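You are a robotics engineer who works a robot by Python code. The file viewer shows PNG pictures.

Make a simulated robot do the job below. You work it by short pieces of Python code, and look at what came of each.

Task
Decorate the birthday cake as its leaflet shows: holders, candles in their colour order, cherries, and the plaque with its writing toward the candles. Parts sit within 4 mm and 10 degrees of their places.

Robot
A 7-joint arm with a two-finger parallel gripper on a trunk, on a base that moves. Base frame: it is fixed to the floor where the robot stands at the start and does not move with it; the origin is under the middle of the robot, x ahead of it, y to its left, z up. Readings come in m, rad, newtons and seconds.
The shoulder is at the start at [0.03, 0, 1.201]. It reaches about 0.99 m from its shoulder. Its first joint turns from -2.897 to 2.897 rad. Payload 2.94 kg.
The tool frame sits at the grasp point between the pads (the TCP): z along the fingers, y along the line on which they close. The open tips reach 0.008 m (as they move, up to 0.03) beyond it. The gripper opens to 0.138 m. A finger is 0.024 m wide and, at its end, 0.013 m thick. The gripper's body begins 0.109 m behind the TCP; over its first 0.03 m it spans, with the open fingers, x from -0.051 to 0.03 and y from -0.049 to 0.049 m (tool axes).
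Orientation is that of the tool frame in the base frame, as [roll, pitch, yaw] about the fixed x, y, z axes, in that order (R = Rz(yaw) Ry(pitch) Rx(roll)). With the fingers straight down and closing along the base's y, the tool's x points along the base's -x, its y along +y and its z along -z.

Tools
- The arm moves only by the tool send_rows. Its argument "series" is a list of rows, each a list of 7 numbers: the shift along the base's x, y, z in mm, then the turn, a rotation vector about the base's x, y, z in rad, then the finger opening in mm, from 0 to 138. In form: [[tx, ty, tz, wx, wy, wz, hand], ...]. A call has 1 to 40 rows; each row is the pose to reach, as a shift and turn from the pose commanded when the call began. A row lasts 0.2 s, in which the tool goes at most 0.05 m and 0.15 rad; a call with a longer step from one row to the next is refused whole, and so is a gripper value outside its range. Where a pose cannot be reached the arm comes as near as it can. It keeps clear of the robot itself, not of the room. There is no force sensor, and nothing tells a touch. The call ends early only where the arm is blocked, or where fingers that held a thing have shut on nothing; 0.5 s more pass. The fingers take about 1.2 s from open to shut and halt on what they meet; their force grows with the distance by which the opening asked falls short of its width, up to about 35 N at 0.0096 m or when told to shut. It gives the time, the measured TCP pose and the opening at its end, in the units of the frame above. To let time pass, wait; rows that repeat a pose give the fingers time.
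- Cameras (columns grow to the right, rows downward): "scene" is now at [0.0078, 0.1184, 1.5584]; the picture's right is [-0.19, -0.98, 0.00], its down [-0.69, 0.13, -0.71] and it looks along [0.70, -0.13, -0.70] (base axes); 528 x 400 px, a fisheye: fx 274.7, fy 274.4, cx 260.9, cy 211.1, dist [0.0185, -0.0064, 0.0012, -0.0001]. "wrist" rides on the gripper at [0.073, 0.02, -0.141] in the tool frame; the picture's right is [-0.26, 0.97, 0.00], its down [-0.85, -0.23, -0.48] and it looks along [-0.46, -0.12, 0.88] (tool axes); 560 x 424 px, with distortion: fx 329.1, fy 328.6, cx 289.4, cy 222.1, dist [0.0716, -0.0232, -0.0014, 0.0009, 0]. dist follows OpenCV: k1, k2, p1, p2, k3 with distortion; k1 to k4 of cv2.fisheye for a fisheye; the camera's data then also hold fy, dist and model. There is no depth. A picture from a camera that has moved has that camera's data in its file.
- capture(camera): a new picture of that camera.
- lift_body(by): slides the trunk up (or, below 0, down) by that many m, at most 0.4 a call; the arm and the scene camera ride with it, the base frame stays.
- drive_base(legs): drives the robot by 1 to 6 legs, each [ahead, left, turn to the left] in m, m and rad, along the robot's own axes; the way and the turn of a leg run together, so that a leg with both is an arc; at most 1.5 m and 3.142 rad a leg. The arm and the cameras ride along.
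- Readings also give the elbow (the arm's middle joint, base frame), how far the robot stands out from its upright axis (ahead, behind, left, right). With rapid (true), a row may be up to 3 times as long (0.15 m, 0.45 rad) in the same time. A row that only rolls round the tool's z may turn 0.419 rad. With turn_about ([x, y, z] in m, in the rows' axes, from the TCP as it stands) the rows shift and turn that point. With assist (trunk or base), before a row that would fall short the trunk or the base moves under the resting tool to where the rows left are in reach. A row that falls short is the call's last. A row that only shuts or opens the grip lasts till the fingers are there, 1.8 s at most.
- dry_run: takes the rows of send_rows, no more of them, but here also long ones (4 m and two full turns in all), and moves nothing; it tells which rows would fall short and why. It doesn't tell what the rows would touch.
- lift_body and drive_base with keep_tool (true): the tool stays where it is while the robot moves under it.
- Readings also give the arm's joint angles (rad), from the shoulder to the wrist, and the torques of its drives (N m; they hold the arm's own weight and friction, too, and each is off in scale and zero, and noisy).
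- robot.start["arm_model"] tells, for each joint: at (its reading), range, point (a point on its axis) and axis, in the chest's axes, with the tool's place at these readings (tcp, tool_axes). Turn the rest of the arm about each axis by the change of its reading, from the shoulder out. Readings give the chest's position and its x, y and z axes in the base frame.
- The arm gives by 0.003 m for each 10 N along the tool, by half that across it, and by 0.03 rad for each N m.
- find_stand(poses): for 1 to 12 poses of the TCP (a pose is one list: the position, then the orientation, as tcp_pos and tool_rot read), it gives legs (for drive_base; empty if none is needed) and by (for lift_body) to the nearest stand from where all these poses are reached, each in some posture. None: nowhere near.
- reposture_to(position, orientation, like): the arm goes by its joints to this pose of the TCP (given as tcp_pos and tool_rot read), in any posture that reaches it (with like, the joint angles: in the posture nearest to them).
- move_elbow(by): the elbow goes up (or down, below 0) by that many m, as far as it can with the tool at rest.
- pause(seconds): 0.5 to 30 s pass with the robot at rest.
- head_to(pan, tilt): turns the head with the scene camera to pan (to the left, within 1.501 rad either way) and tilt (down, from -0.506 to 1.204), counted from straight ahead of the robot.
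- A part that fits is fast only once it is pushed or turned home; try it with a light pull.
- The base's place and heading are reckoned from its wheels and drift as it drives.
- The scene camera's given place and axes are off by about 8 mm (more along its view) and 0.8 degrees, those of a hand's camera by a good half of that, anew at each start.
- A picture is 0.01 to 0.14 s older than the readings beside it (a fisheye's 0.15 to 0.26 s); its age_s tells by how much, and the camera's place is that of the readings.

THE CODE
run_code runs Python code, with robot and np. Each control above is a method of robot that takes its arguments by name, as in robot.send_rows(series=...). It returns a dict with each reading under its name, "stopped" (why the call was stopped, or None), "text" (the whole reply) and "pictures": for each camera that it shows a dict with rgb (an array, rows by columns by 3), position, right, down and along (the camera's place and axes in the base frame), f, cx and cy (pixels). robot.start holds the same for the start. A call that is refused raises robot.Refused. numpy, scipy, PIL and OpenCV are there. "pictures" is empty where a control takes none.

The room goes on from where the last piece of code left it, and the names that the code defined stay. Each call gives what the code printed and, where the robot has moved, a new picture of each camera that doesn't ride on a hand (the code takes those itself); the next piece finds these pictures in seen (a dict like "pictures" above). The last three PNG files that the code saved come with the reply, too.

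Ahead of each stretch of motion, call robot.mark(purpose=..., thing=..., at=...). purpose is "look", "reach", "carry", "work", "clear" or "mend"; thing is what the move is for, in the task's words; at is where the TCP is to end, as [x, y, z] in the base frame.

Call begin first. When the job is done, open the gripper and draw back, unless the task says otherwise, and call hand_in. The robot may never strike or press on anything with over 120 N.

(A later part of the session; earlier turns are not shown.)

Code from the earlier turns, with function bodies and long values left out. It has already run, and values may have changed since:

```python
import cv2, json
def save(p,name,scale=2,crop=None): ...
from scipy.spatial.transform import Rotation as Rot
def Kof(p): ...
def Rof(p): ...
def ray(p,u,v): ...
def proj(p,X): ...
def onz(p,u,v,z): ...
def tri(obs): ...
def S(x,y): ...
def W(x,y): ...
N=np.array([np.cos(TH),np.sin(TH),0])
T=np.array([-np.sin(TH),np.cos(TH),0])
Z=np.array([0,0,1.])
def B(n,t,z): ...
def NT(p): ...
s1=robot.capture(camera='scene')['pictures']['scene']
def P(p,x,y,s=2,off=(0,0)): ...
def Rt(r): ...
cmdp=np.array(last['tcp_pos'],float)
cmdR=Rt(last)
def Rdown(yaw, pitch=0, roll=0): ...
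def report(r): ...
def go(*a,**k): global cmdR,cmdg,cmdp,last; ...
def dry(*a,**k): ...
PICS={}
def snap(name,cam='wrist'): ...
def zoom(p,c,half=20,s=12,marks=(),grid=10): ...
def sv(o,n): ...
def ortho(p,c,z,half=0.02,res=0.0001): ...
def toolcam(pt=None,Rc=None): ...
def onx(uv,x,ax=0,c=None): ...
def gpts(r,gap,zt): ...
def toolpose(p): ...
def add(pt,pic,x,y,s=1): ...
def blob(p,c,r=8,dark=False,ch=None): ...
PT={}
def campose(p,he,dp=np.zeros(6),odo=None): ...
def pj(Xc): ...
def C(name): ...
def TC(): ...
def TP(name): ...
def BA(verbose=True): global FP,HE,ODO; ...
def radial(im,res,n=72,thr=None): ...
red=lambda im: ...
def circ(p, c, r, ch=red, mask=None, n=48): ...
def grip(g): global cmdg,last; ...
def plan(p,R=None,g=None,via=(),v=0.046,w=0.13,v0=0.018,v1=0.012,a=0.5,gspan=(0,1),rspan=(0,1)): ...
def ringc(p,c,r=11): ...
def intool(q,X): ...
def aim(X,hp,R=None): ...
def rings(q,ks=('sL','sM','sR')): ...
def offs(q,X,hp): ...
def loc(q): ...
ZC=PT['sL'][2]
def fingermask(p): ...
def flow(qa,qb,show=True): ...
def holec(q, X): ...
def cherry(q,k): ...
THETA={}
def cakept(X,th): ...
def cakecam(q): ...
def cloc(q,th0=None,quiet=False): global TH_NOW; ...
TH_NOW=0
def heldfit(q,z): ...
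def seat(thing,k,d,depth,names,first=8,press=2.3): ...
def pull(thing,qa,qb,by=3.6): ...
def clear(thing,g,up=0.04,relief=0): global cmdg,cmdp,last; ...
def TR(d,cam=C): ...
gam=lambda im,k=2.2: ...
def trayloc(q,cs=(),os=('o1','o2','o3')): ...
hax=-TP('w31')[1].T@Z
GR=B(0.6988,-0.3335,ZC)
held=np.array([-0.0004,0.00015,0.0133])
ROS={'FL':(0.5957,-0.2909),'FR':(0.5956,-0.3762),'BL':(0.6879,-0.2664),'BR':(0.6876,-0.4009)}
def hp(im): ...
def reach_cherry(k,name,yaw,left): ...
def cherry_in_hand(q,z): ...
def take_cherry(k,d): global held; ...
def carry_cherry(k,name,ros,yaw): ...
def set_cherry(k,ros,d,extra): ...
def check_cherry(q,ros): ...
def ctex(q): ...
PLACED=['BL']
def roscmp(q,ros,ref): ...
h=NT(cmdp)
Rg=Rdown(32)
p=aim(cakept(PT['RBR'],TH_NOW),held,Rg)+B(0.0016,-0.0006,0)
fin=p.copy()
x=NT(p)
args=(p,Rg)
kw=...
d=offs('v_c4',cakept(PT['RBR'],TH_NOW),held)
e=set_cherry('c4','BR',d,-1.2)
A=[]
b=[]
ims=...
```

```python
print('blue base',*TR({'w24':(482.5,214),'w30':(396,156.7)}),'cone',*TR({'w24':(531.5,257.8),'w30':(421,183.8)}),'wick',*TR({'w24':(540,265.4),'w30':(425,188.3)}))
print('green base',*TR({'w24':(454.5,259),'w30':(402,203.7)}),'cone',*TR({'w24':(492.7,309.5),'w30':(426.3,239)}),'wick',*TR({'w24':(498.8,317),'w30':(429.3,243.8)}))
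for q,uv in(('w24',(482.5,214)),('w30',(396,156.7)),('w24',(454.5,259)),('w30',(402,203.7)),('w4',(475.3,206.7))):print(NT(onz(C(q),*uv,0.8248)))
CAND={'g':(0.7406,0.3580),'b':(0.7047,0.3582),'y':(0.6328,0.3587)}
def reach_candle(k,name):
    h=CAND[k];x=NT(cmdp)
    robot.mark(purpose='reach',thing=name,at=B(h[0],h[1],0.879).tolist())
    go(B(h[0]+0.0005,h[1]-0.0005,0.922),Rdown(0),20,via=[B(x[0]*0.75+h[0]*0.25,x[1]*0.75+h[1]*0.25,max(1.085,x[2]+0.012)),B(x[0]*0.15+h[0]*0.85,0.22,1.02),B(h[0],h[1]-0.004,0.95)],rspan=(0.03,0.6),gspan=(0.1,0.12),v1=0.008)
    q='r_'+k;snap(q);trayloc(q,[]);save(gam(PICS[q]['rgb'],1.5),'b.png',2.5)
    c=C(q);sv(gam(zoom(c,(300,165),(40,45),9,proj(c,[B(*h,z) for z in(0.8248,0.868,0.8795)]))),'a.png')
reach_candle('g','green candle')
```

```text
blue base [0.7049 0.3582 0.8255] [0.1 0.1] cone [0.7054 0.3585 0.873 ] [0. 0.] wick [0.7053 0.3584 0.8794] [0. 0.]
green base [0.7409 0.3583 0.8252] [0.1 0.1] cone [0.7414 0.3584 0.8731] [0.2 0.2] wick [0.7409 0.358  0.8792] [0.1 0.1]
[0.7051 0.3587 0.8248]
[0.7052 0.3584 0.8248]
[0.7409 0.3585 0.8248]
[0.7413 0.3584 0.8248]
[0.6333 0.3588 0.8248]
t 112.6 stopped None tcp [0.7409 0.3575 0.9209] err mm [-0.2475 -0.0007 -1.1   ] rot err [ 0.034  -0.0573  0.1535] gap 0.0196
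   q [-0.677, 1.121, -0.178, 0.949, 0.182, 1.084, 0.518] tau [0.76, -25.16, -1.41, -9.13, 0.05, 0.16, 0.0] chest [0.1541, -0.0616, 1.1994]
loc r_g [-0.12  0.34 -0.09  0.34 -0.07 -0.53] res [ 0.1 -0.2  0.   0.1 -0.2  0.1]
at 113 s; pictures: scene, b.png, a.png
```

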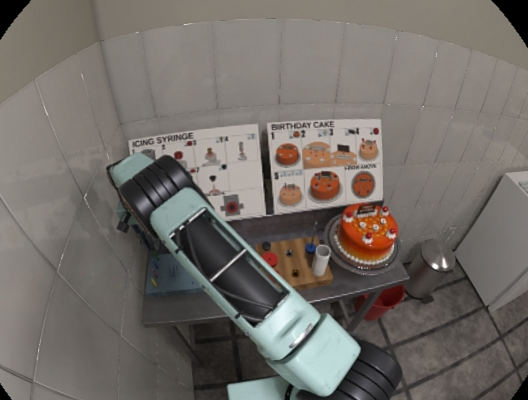

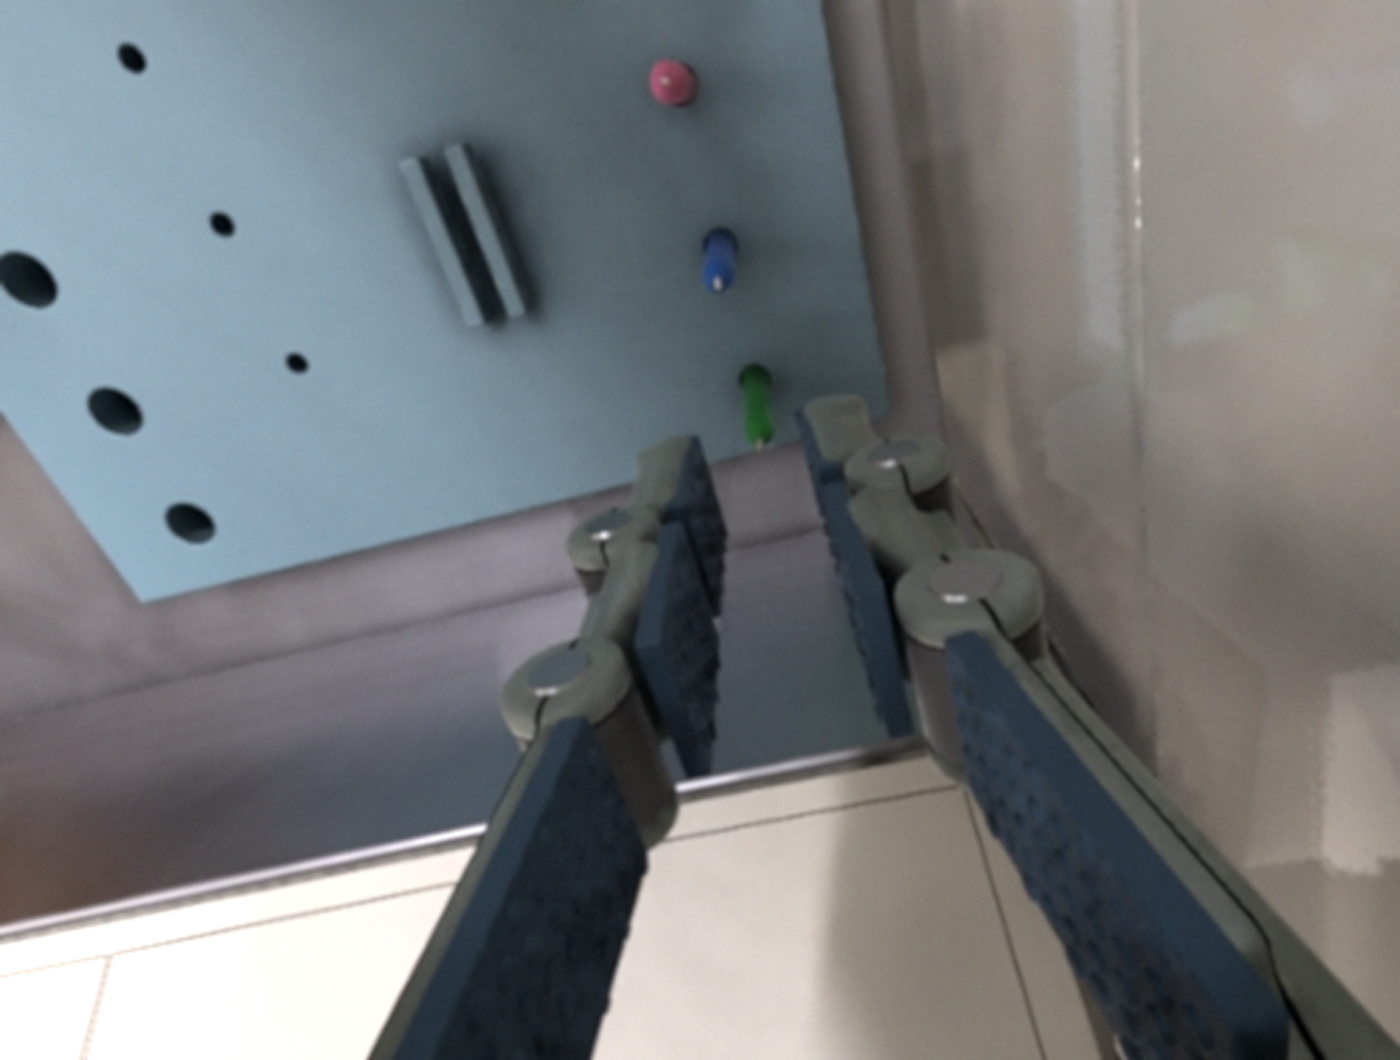

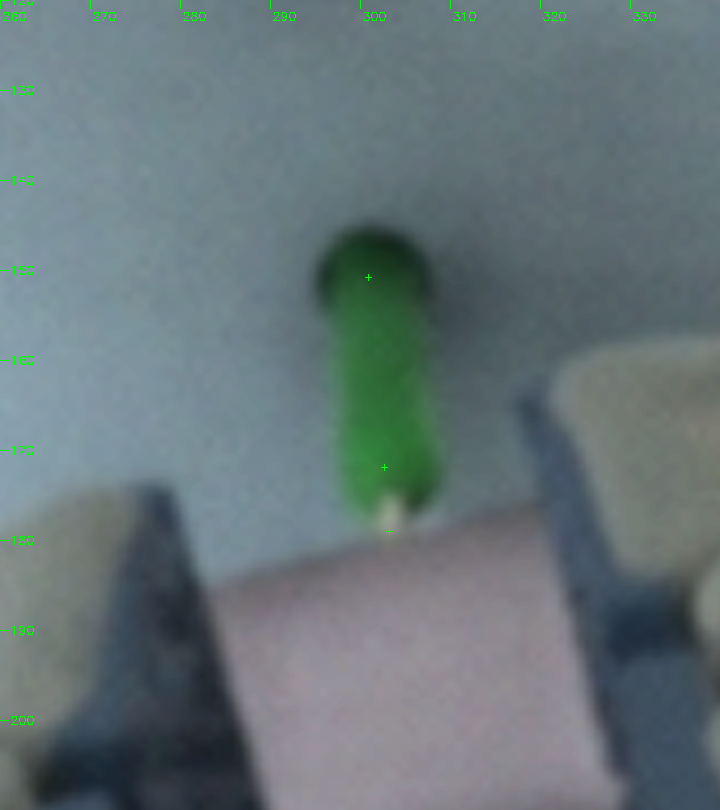

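```python
CAND={'g':(0.7409,0.3584),'b':(0.7051,0.3585),'y':(0.6332,0.3588)}
def take_candle(k):
    global held,hax
    X=B(*CAND[k],0.873);d=offs('r_'+k,X,np.array([0,0.0001,0.004]))
    go(cmdp+B(*d)/1000,via=[cmdp+B(d[0],d[1],-10)/1000])
    q='g_'+k;snap(q);trayloc(q,[]);print(intool(q,X)*1000)
    grip(2);q2='h_'+k;snap(q2);trayloc(q2,[]);held=intool(q2,X);hax=-TP(q2)[1].T@Z;print(held*1000,hax)
    sv(gam(np.hstack([zoom(C(j),(303,190),(35,45),9,proj(C(j),[B(*CAND[k],z) for z in(0.8248,0.873,0.8795)])) for j in(q,q2)])),'a.png')
take_candle('g')
```

```text
target minus held point (n,t,z mm) [  0.2357   0.6969 -43.8515]  true-cmd [-0.4333  0.101  -1.1485]
t 113.6 stopped None tcp [0.7388 0.3595 0.8771] err mm [-2.504   1.3338 -1.0485] rot err [ 0.034  -0.0573  0.1535] gap 0.0196
   q [-0.675, 1.192, -0.169, 0.939, 0.185, 1.023, 0.52] tau [1.06, -25.48, -1.48, -9.0, -0.02, 0.15, 0.01] chest [0.1541, -0.0615, 1.1994]
loc g_g [-0.51 -0.   -0.13  0.05  0.21 -0.56] res [ 0.2  0.  -0.3 -0.1]
[-2.3359 -1.3849  4.1341]
t 114.4 stopped None tcp [0.739  0.3594 0.8773] err mm [-2.3539  1.1681 -0.8485] rot err [ 0.034  -0.0573  0.1535] gap 0.0069
   q [-0.675, 1.192, -0.169, 0.939, 0.185, 1.023, 0.52] tau [0.56, -24.88, -1.54, -9.12, 0.01, 0.26, 0.04] chest [0.154, -0.0616, 1.1994]
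loc h_g [-0.46 -0.02 -0.1   0.02  0.19 -0.5 ] res [ 0.2  0.  -0.2 -0.1]
[-2.1566 -1.22    4.3693] [ 0.0003 -0.0007  1.    ]
at 114 s; pictures: scene, a.png
```

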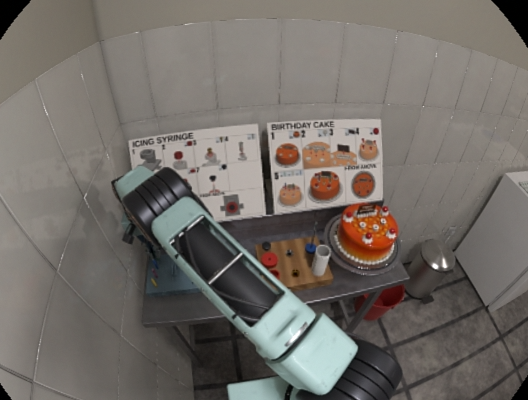

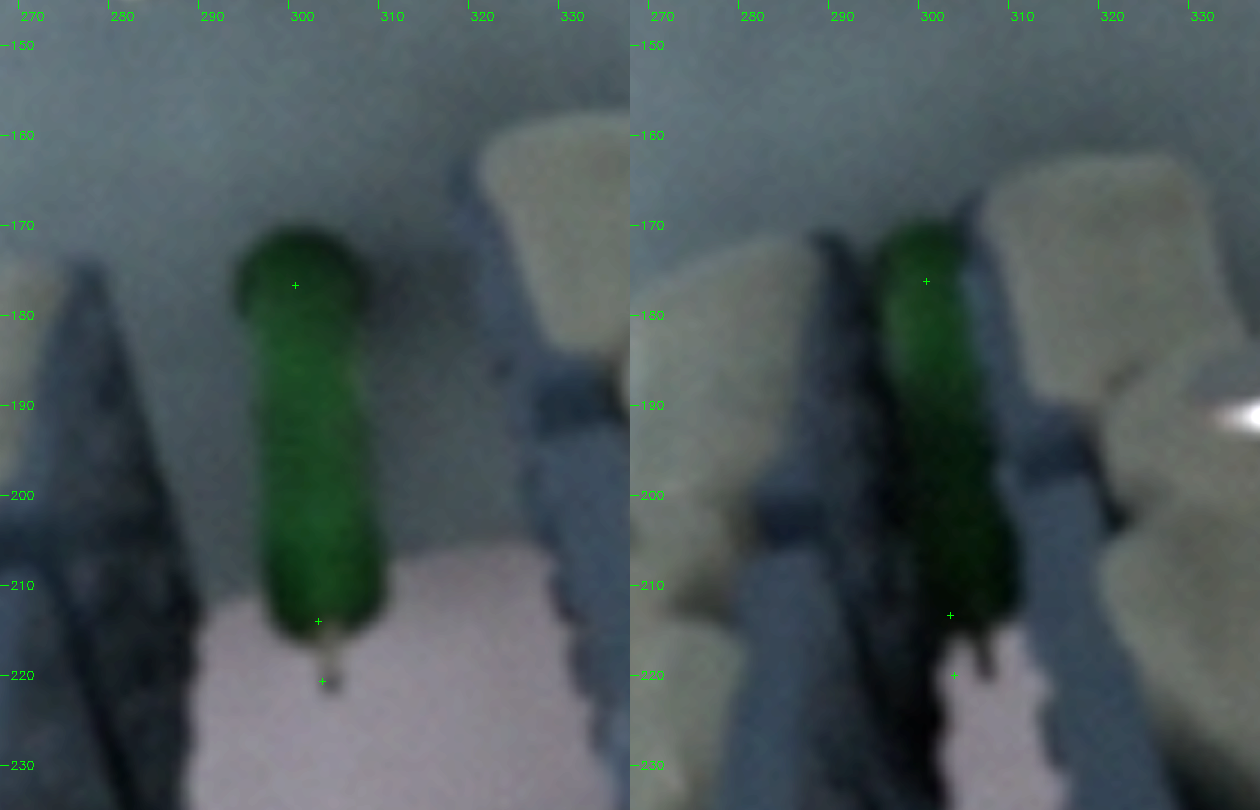

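```python
# bore centres of the three holders, in the cake's frame
HB={}
for k in('sL','sM','sR'):
    ob=[]
    for q in('w29','w33','w35','v_c4','s_c4','u_c4','v_c1','s_c1'):
        try:
            u,dia=holec(q,cakept(PT[k]+Z*0.014,THETA[q]));ob.append((cakecam(q),*u))
        except Exception as ex: pass
    X,e=tri(ob);ob=[o for o,ee in zip(ob,e) if ee<0.8];X,e=tri(ob);HB[k]=X;print(k,NT(X-PT[k])*1000,np.round(e,2))
def carry_candle(k,name,s):
    h=NT(cmdp);Rg=Rdown(0)
    p=aim(cakept(HB[s],TH_NOW),held+hax*0.06,Rg)+B(0.0016,-0.0006,0);fin=p-Z*0.011;p[2]+=0.020;x=NT(p)
    robot.mark(purpose='carry',thing=name,at=fin.tolist())
    go(p,Rg,via=[B(h[0],h[1],0.915),B(h[0]*0.85+x[0]*0.15,0.24,1.03),B(h[0]*0.25+x[0]*0.75,h[1]*0.25+x[1]*0.75,1.135),B(x[0],x[1]+0.003,x[2]+0.035)],v0=0.006,v1=0.008)
    q='k_'+k;snap(q);cloc(q)
    c=cakecam(q);sv(np.hstack([gam(zoom(C('h_'+k),(303,185),(30,45),10,proj(TC(),[held+hax*z for z in(-0.0065,0,0.06)]))),zoom(c,(303,185),(30,45),10,np.vstack([proj(TC(),[held+hax*z for z in(-0.0065,0,0.06)]),proj(c,HB[s])]))]),'a.png')
held[1]=0.0002
carry_candle('g','green candle','sR')
```

```text
sL [ 0.3713 -0.4515 12.1264] [0.23 0.27 0.26 0.14 0.2  0.18 0.08 0.08]
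sM [ 0.3914 -0.6649 12.0624] [0.12 0.17 0.09 0.07 0.11 0.08 0.01 0.06]
sR [ 0.3138 -0.3986 12.3504] [0.29 0.14 0.71 0.21 0.17 0.08 0.21 0.08]
t 119.7 stopped None tcp [ 0.6435 -0.3735  1.0613] err mm [-1.6724 -0.57   -1.1913] rot err [ 0.1486 -0.0571  0.1536] gap 0.0069
   q [0.41, 0.691, -0.417, 1.396, 0.293, 1.115, -0.864] tau [0.5, -20.29, -2.31, -8.9, -0.05, 0.16, 0.04] chest [0.1541, -0.0617, 1.2019]
cloc k_g 48 dp [-0.07 -0.25  0.17 -0.07  0.01 -0.04] cake turned deg 0.47 med px 0.10
at 120 s; pictures: scene, a.png
```

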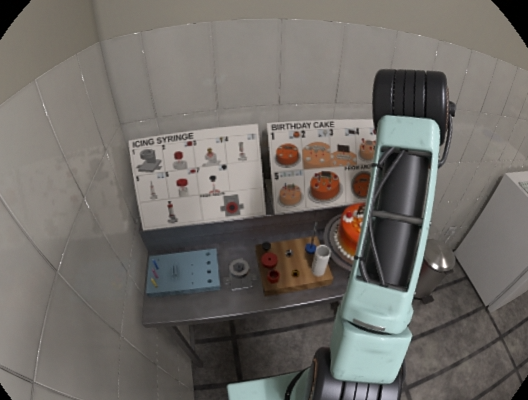

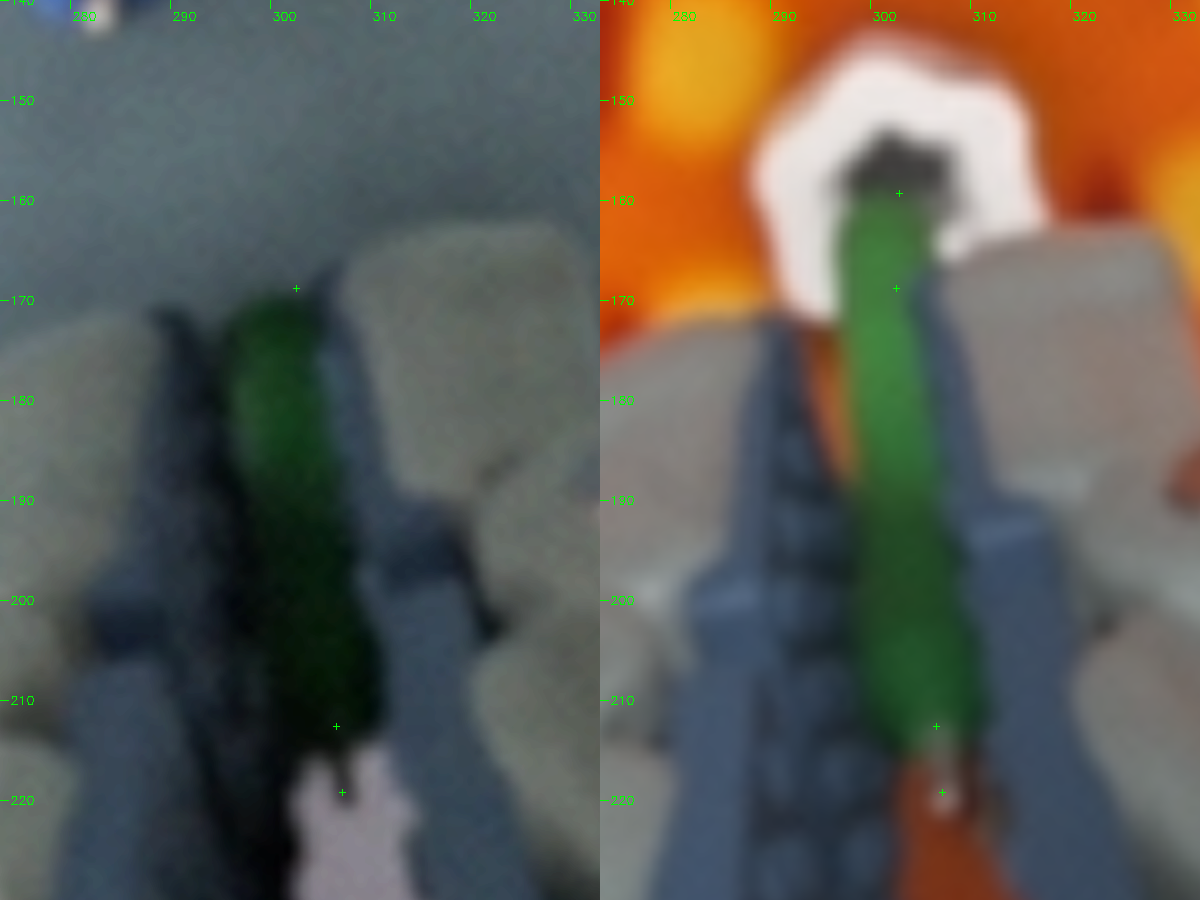

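```python
tc=TC()
wk=onx((306.9,219.9),held[2]-0.0065,2,tc);print('wick',wk)
ft=onx((301.4,164.0),wk[0]/1000,0,tc);print('foot',ft,'length',ft[2]-held[2]*1000)
foot=ft/1000
d=offs('k_g',cakept(HB['sR'],TH_NOW),foot);d2=offs('k_g',cakept(PT['sR']+Z*.014,TH_NOW),foot)
def ring3(X,r,n=40): return np.array([np.array(X)+r*np.array([np.cos(a),np.sin(a),0]) for a in np.arange(n)*2*np.pi/n])
def cview(q,s,foot,cen=(302,165),half=(20,22),sc=20):
    c=cakecam(q);o=zoom(c,cen,half,sc,grid=5);x0=cen[0]-half[0];y0=cen[1]-half[1]
    for pts,col in((proj(TC(),ring3(foot,0.003)),(255,0,255)),(proj(c,ring3(HB[s],0.004)),(0,255,255)),(proj(c,ring3(HB[s]+Z*0.0018,0.0094,80)),(0,0,255))):
        for u in pts: cv2.circle(o,(int((u[0]-x0)*sc),int((u[1]-y0)*sc)),1,col,-1)
    return o
sv(cview('k_g','sR',foot),'a.png')
```

```text
wick [-2.4628 -0.0005 -2.1307]
foot [-2.4628 -0.4376 75.0785] length 70.70915606961495
target minus held point (n,t,z mm) [-0.0324  1.2904 -8.5678]  true-cmd [-1.9284 -0.2075 -0.7223]
target minus held point (n,t,z mm) [-0.3495  1.6864 -6.9182]  true-cmd [-1.9284 -0.2075 -0.7223]
at 120 s; pictures: a.png
```

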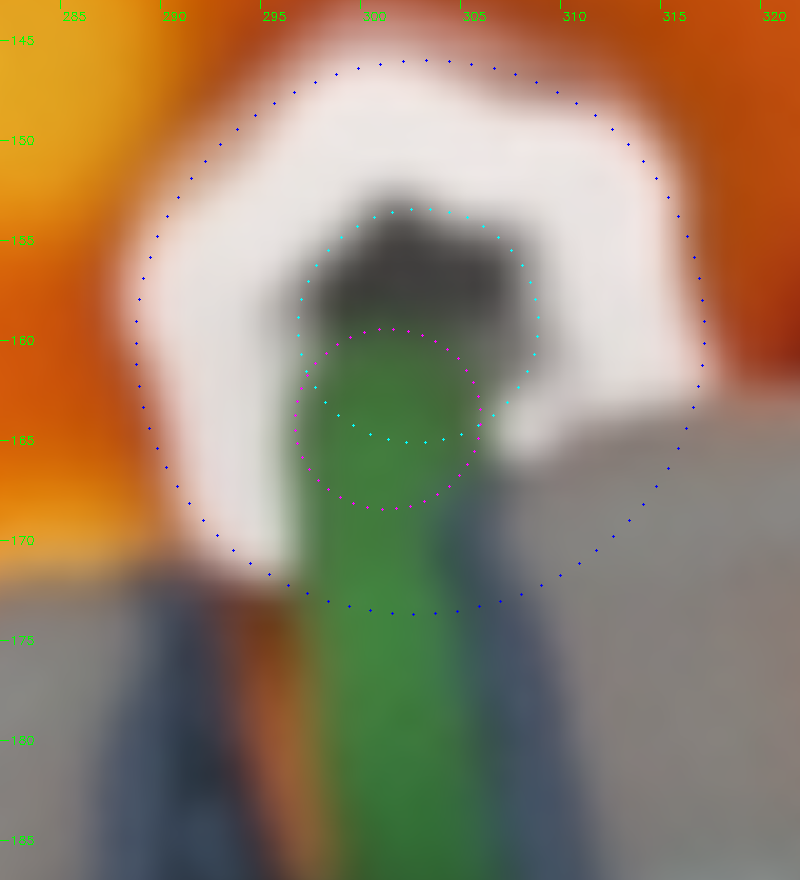

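```python
foot=onx((301.4,164.0),held[2]+0.070,2,tc)/1000;print(foot)
go(cmdp+B(0.1,1.05,-5.8)/1000,v0=0.005,v1=0.003)
snap('m_g');cloc('m_g');d=offs('m_g',cakept(HB['sR'],TH_NOW),foot)
sv(cview('m_g','sR',foot),'a.png')
```

```text
[-0.0022 -0.0004  0.0744]
t 120.3 stopped None tcp [ 0.6439 -0.3711  1.056 ] err mm [-1.3045  0.7947 -0.6913] rot err [ 0.034  -0.0573  0.1535] gap 0.0069
   q [0.407, 0.695, -0.414, 1.408, 0.293, 1.098, -0.864] tau [0.24, -20.49, -2.43, -8.93, -0.09, 0.22, 0.08] chest [0.1543, -0.0617, 1.2019]
cloc m_g 47 dp [-0.3   0.31  0.27  0.19  0.07  0.06] cake turned deg 0.47 med px 0.11
target minus held point (n,t,z mm) [-0.3433 -0.8925 -3.3885]  true-cmd [-1.4893  0.9376 -0.8111]
at 120 s; pictures: scene, a.png
```

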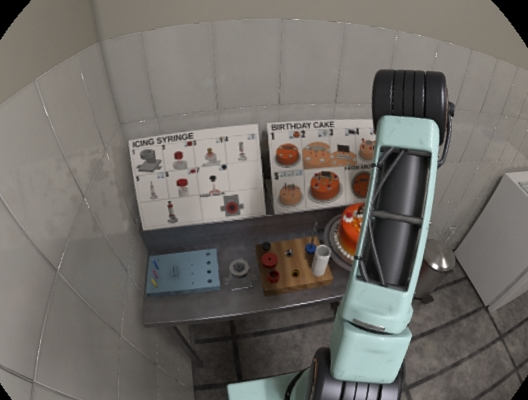

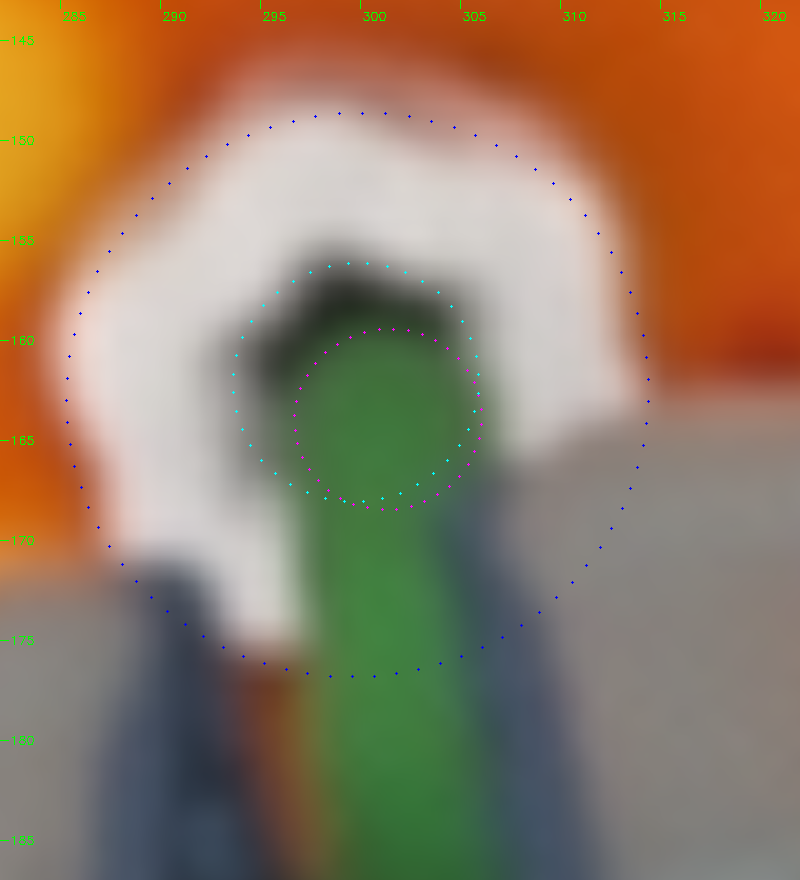

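```python
go(cmdp+B(-0.2,-0.65,-6.5)/1000,via=[cmdp+B(-0.2,-0.65,-1.5)/1000],v=0.003,v0=0.0015,v1=0.003)
snap('n_g');cloc('n_g');d=offs('n_g',cakept(HB['sR'],TH_NOW),foot)
sv(np.hstack([cview('n_g','sR',foot),zoom(C('n_g'),(303,190),(20,44),10,[(306.9,219.9)])]),'a.png')
```

```text
t 121.2 stopped None tcp [ 0.6446 -0.373   1.0498] err mm [-0.4704 -0.4547 -0.3913] rot err [ 0.1486 -0.0571  0.1536] gap 0.0069
   q [0.41, 0.705, -0.41, 1.412, 0.297, 1.087, -0.866] tau [0.66, -20.1, -2.31, -8.95, 0.01, 0.21, 0.03] chest [0.1543, -0.0618, 1.2019]
cloc n_g 48 dp [-0.49  0.43 -0.2   0.18  0.2   0.08] cake turned deg 0.47 med px 0.11
target minus held point (n,t,z mm) [-0.3641  0.3307  3.1374]  true-cmd [-1.2012  0.2504 -0.8346]
at 121 s; pictures: scene, a.png
```

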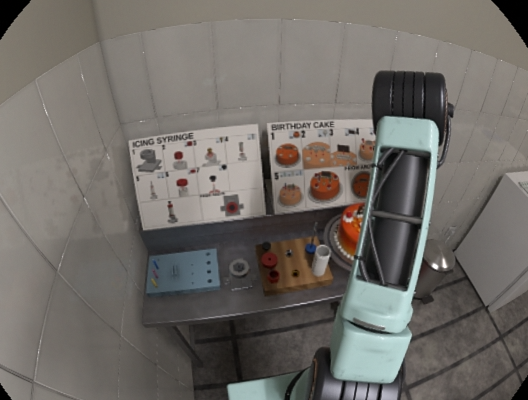

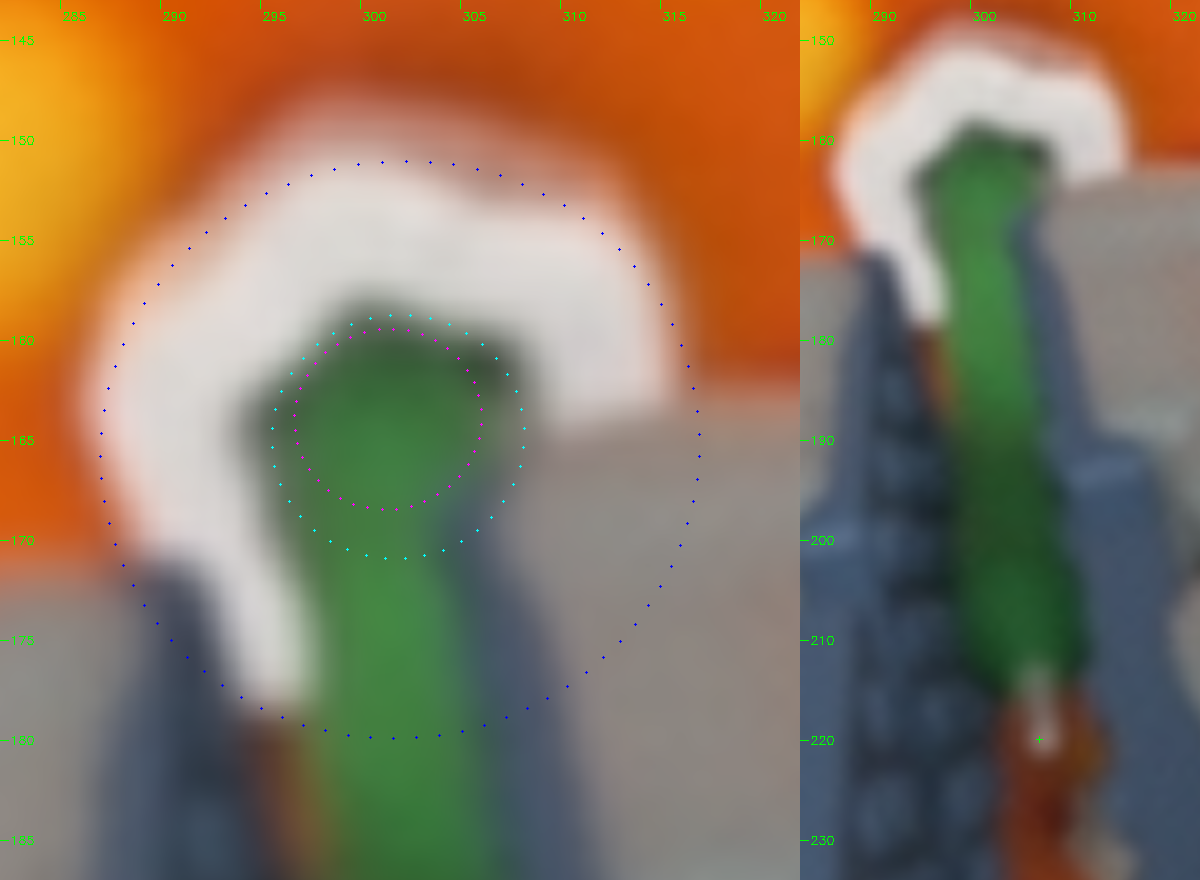

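```python
go(cmdp+B(-0.1,0,-9)/1000,v=0.004,v0=0.004,v1=0.003)
snap('p_g');cloc('p_g');d=offs('p_g',cakept(HB['sR'],TH_NOW),foot)
sv(np.hstack([cview('p_g','sR',foot),zoom(C('p_g'),(303,190),(20,44),10,[(306.9,219.9)])]),'a.png')
```

```text
t 122.0 stopped None tcp [ 0.6448 -0.3727  1.043 ] err mm [-0.1352 -0.1814  1.8087] rot err [ 0.0342 -0.1718  0.1535] gap 0.0069
   q [0.412, 0.714, -0.407, 1.417, 0.3, 1.072, -0.869] tau [0.96, -17.51, -2.04, -7.9, 0.08, 0.0, 0.02] chest [0.154, -0.0614, 1.202]
cloc p_g 48 dp [-0.69  0.57 -0.46  0.2   0.37  0.11] cake turned deg 0.52 med px 0.11
target minus held point (n,t,z mm) [-0.1507  0.336   9.7821]  true-cmd [-1.4609  0.3821  1.5146]
at 122 s; pictures: scene, a.png
```

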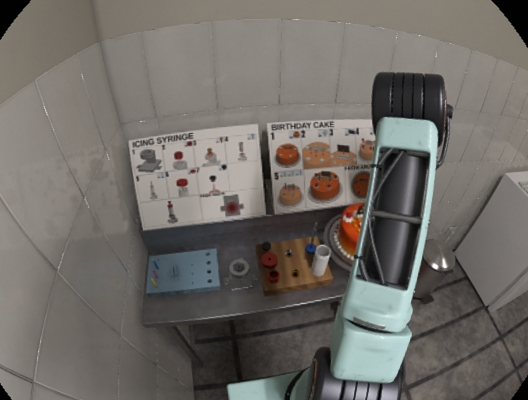

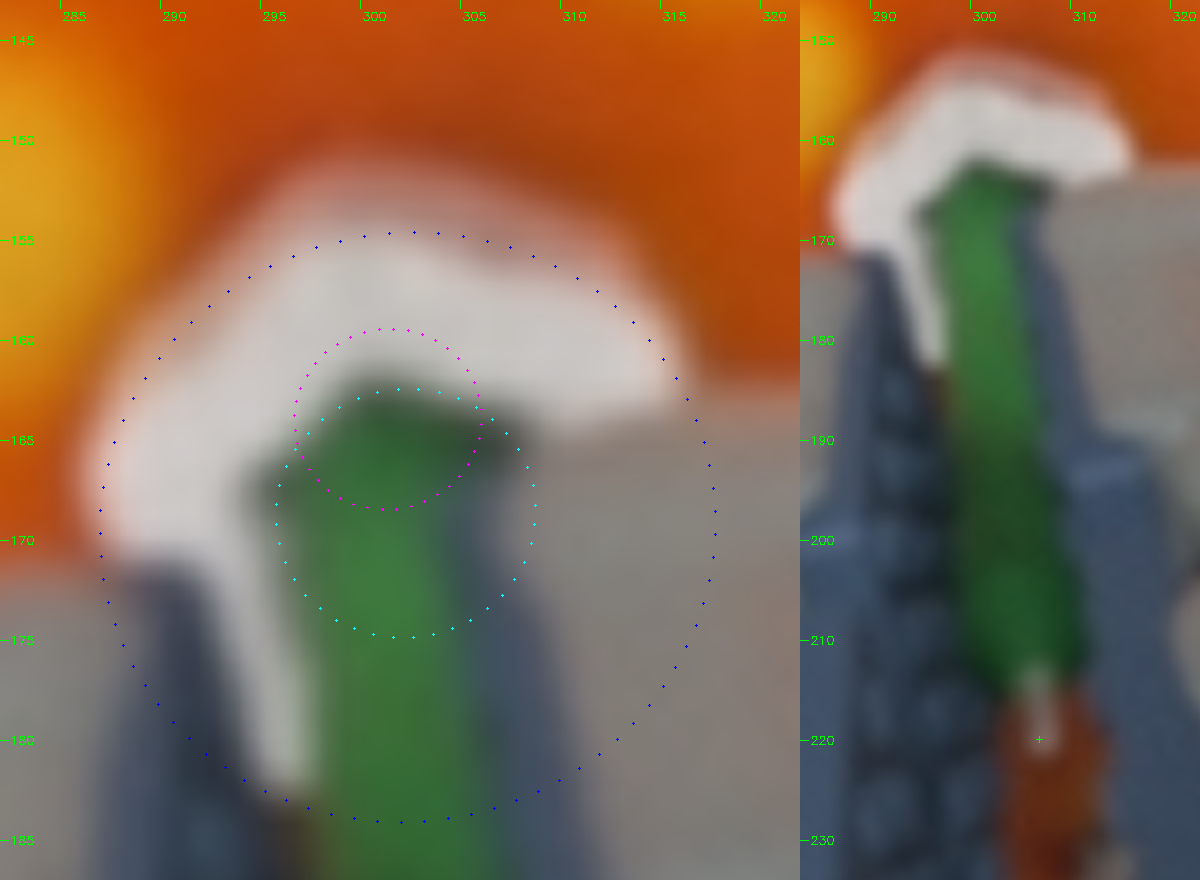

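```python
def candle_view(q,ss=('sL','sM','sR'),cen=(303,165),half=(40,40),sc=9):
    c=cakecam(q);return zoom(c,cen,half,sc,np.vstack([proj(c,[HB[s],HB[s]+Z*(0.0765-0.0098)]) for s in ss]))
clear('green candle',20,up=0.052,relief=2.5)
snap('u_g');cloc('u_g');sv(candle_view('u_g'),'a.png')
```

```text
t 123.7 stopped None tcp [ 0.6446 -0.3721  1.0928] err mm [-0.3234  0.4928 -0.3913] rot err [ 0.034  -0.1719  0.0389] gap 0.0201
   q [0.408, 0.654, -0.417, 1.365, 0.272, 1.178, -0.846] tau [0.87, -19.32, -2.35, -9.72, -0.09, 0.37, 0.01] chest [0.1544, -0.0618, 1.2019]
cloc u_g 50 dp [-0.29  0.1   0.17  0.05  0.12  0.03] cake turned deg 0.44 med px 0.12
at 124 s; pictures: scene, a.png
```

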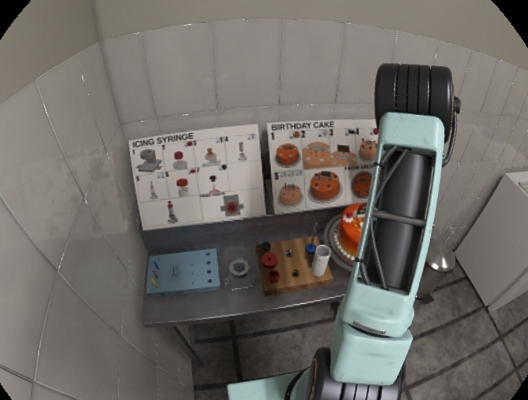

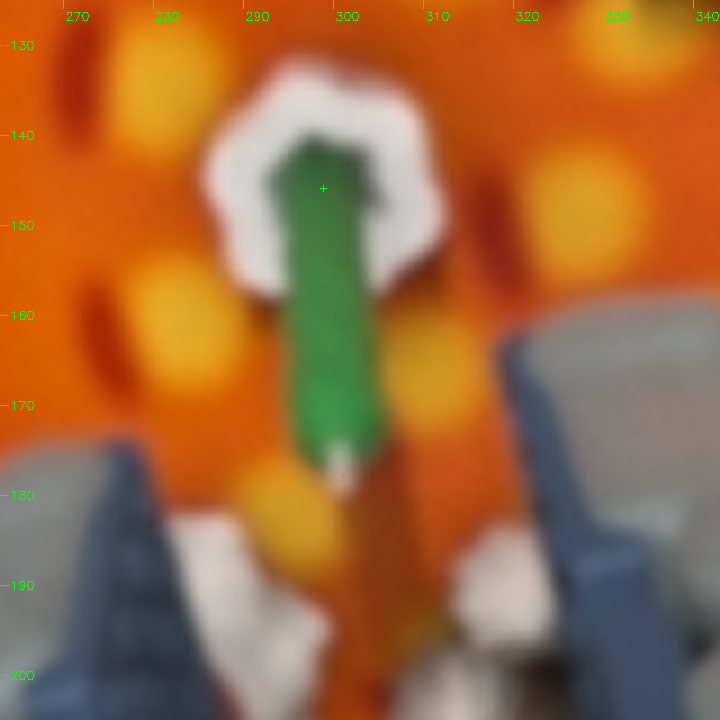

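```python
reach_candle('y','yellow candle')
d=offs('r_y',B(*CAND['y'],0.873),np.array([0,0.0001,0.004]))
```

```text
t 128.1 stopped None tcp [0.631  0.3585 0.9217] err mm [-2.6632  0.2047 -0.3   ] rot err [ 0.034  -0.0573  0.0389] gap 0.0201
   q [-0.815, 0.881, -0.169, 1.449, 0.178, 0.827, 0.592] tau [0.59, -22.28, -1.49, -8.18, -0.02, 0.15, 0.02] chest [0.1543, -0.0617, 1.202]
loc r_y [ 0.68 -0.01  0.04 -0.06 -0.72  0.33] res [ 0.2  0.1  0.1  0.1 -0.2 -0. ]
target minus held point (n,t,z mm) [  1.4382  -0.2242 -44.3577]  true-cmd [-1.9384  0.6225 -0.6424]
at 128 s; pictures: scene, b.png, a.png
```

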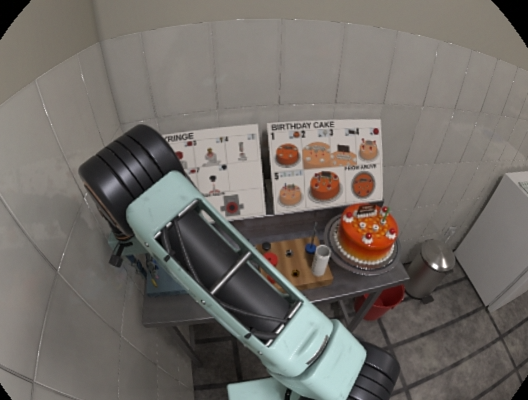

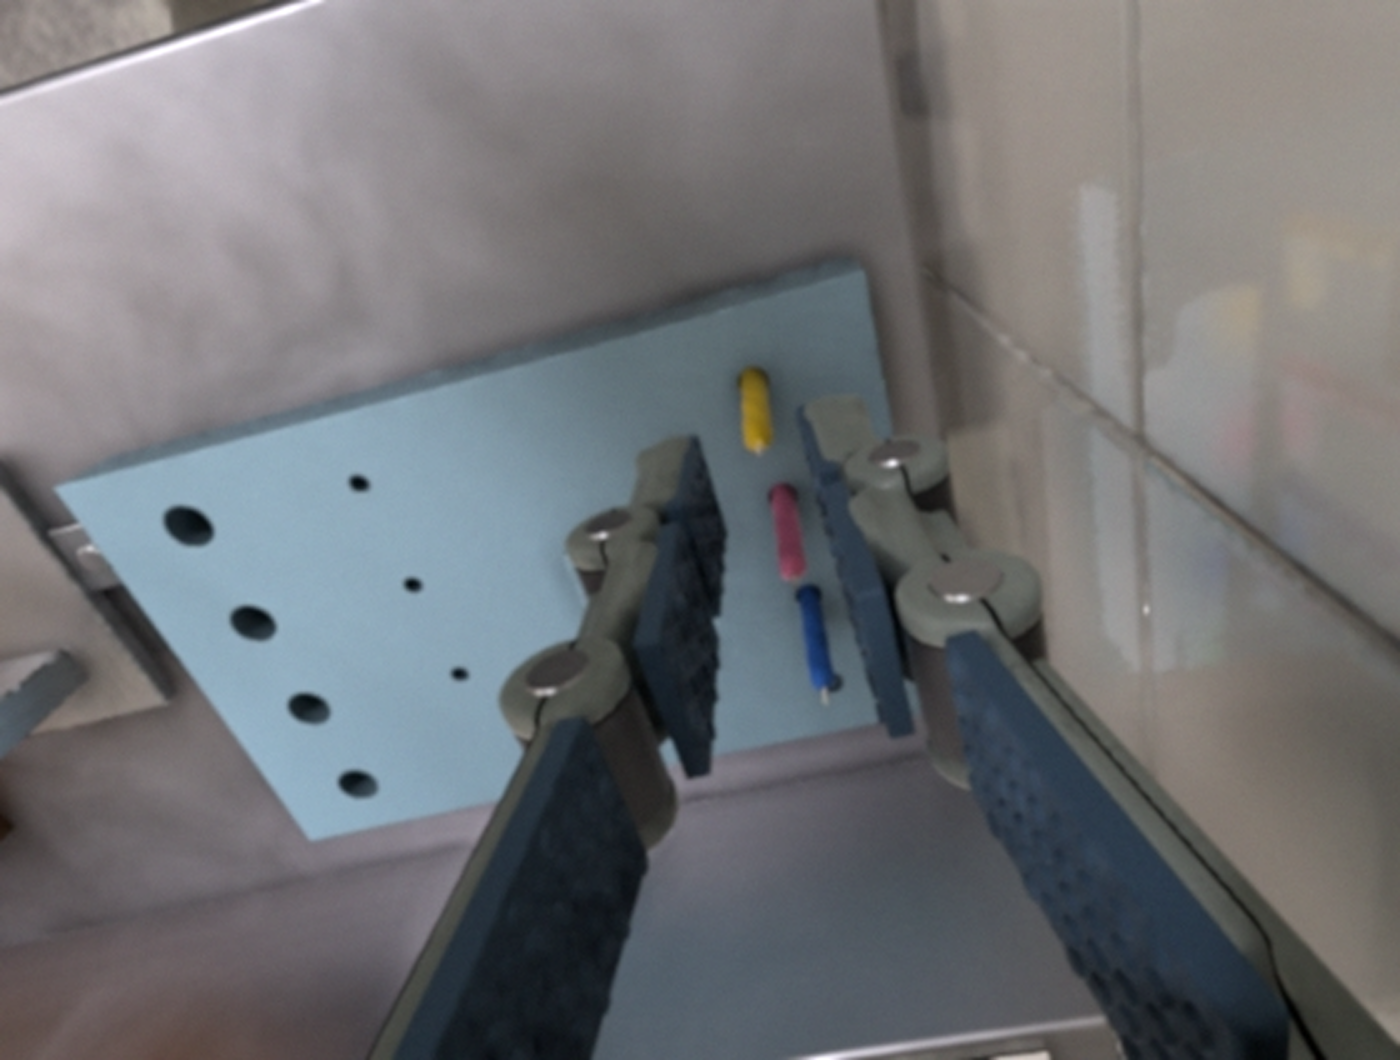

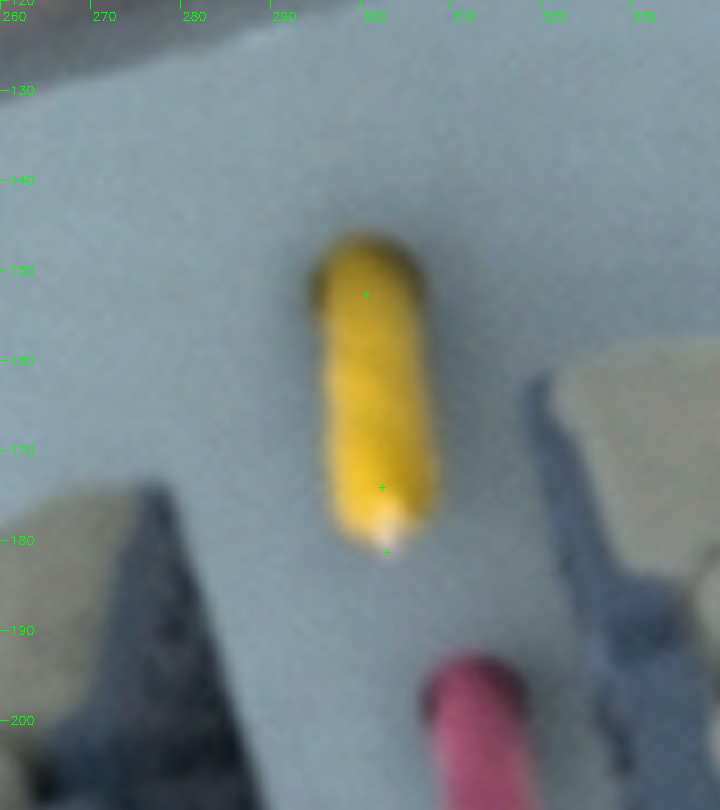

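```python
CAND['y']=(0.6327,0.3589)
take_candle('y')
```

```text
target minus held point (n,t,z mm) [  0.9382  -0.1242 -44.3577]  true-cmd [-1.9384  0.6225 -0.6424]
t 129.1 stopped None tcp [0.6342 0.3562 0.876 ] err mm [-0.4562 -2.0115 -1.6423] rot err [ 0.0342 -0.1718  0.1535] gap 0.0201
   q [-0.803, 0.962, -0.155, 1.436, 0.185, 0.757, 0.583] tau [0.71, -22.41, -1.49, -7.55, 0.05, 0.16, 0.02] chest [0.1541, -0.0618, 1.202]
loc g_y [-0.03 -0.03  0.04 -0.09 -0.12 -0.22] res [ 0.1 -0.1  0.1  0.  -0.2  0.1]
[0.8455 1.5483 3.666 ]
t 129.8 stopped None tcp [0.6343 0.3563 0.8761] err mm [-0.3868 -1.8883 -1.5423] rot err [ 0.1488 -0.1717  0.1537] gap 0.0069
   q [-0.803, 0.96, -0.155, 1.436, 0.187, 0.757, 0.583] tau [0.68, -22.12, -1.55, -7.86, -0.05, 0.27, 0.05] chest [0.1543, -0.0617, 1.202]
loc h_y [-0.04 -0.16  0.12 -0.24 -0.09 -0.23] res [ 0.  -0.   0.1  0.  -0.2  0.1]
[0.8954 1.4806 3.8418] [ 0.002  -0.0013  1.    ]
at 130 s; pictures: scene, a.png
```

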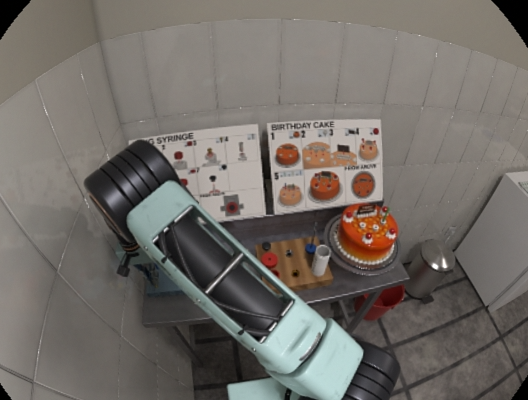

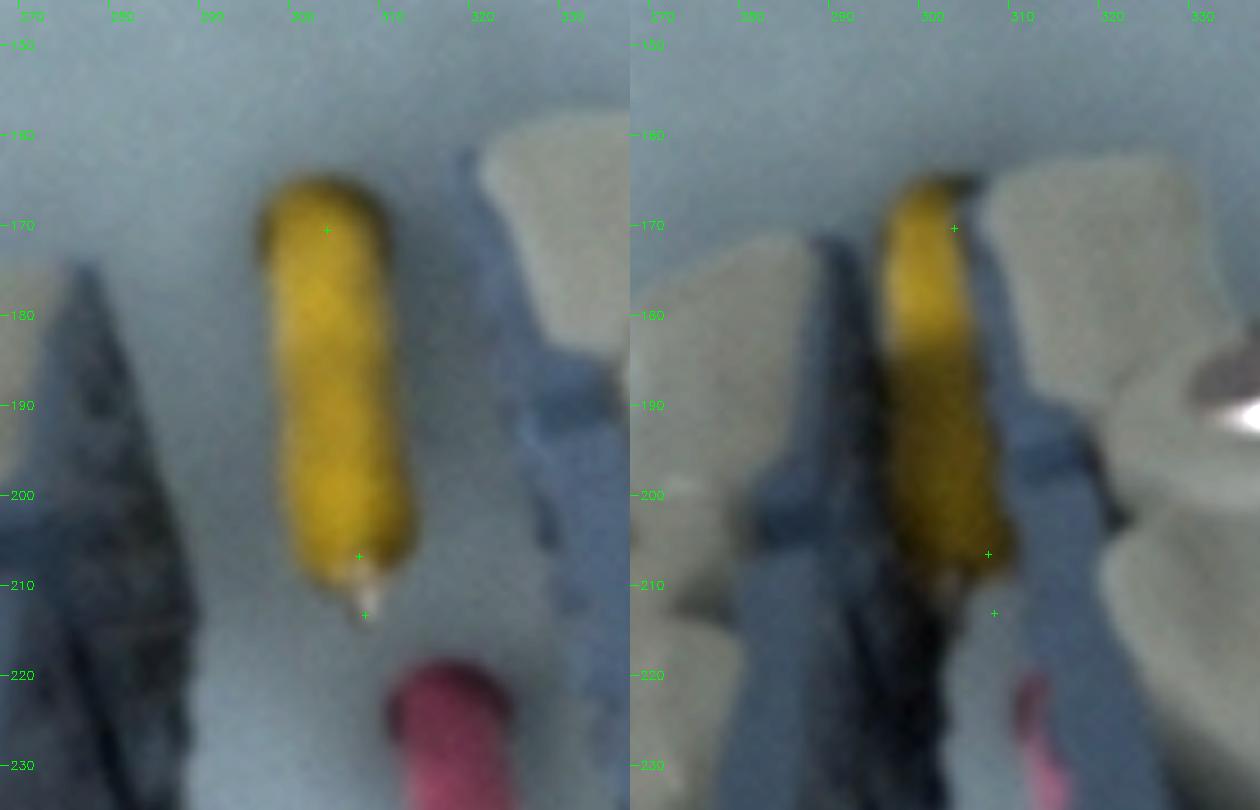

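```python
def carry_candle(k,name,s):
    h=NT(cmdp);Rg=Rdown(0)
    p=aim(cakept(HB[s],TH_NOW),held+hax*0.07,Rg)+B(0.0014,-0.0003,0);fin=p-Z*0.010;p[2]+=0.008;x=NT(p)
    robot.mark(purpose='carry',thing=name,at=fin.tolist())
    go(p,Rg,via=[B(h[0],h[1],0.92),B(h[0]*0.85+x[0]*0.15,0.24,1.035),B(h[0]*0.25+x[0]*0.75,h[1]*0.25+x[1]*0.75,1.135),B(x[0],x[1]+0.003,x[2]+0.035)],v0=0.006,v1=0.006)
    q='k_'+k;snap(q);cloc(q)
    c=cakecam(q);sv(np.hstack([gam(zoom(C('h_'+k),(303,180),(30,45),10,proj(TC(),[held+hax*z for z in(-0.0065,0,0.07)]))),zoom(c,(303,180),(30,45),10,np.vstack([proj(TC(),[held+hax*z for z in(-0.0065,0,0.07)]),proj(c,HB[s])]))]),'a.png')
    sv(cview(q,s,held+hax*0.07,(301,161)),'b.png');print(proj(TC(),held+hax*0.07),proj(c,HB[s]))
    return offs(q,cakept(HB[s],TH_NOW),held+hax*0.07)
held[1]=0.0
d=carry_candle('y','yellow candle','sM')
```

```text
t 135.0 stopped None tcp [ 0.6285 -0.334   1.0601] err mm [-1.4423  0.7114  0.3051] rot err [ 0.0342 -0.1718  0.1535] gap 0.0069
   q [0.325, 0.604, -0.443, 1.562, 0.288, 1.04, -0.841] tau [0.78, -18.41, -2.23, -9.12, 0.05, 0.31, 0.02] chest [0.1543, -0.0617, 1.2016]
cloc k_y 35 dp [-0.54 -0.04 -0.   -0.03  0.27 -0.05] cake turned deg 0.43 med px 0.14
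[300.6099 159.3534] [299.5179 156.4158]
target minus held point (n,t,z mm) [ 0.3414 -0.635  -7.7863]  true-cmd [-1.8861  0.9413 -0.2118]
at 135 s; pictures: scene, a.png, b.png
```

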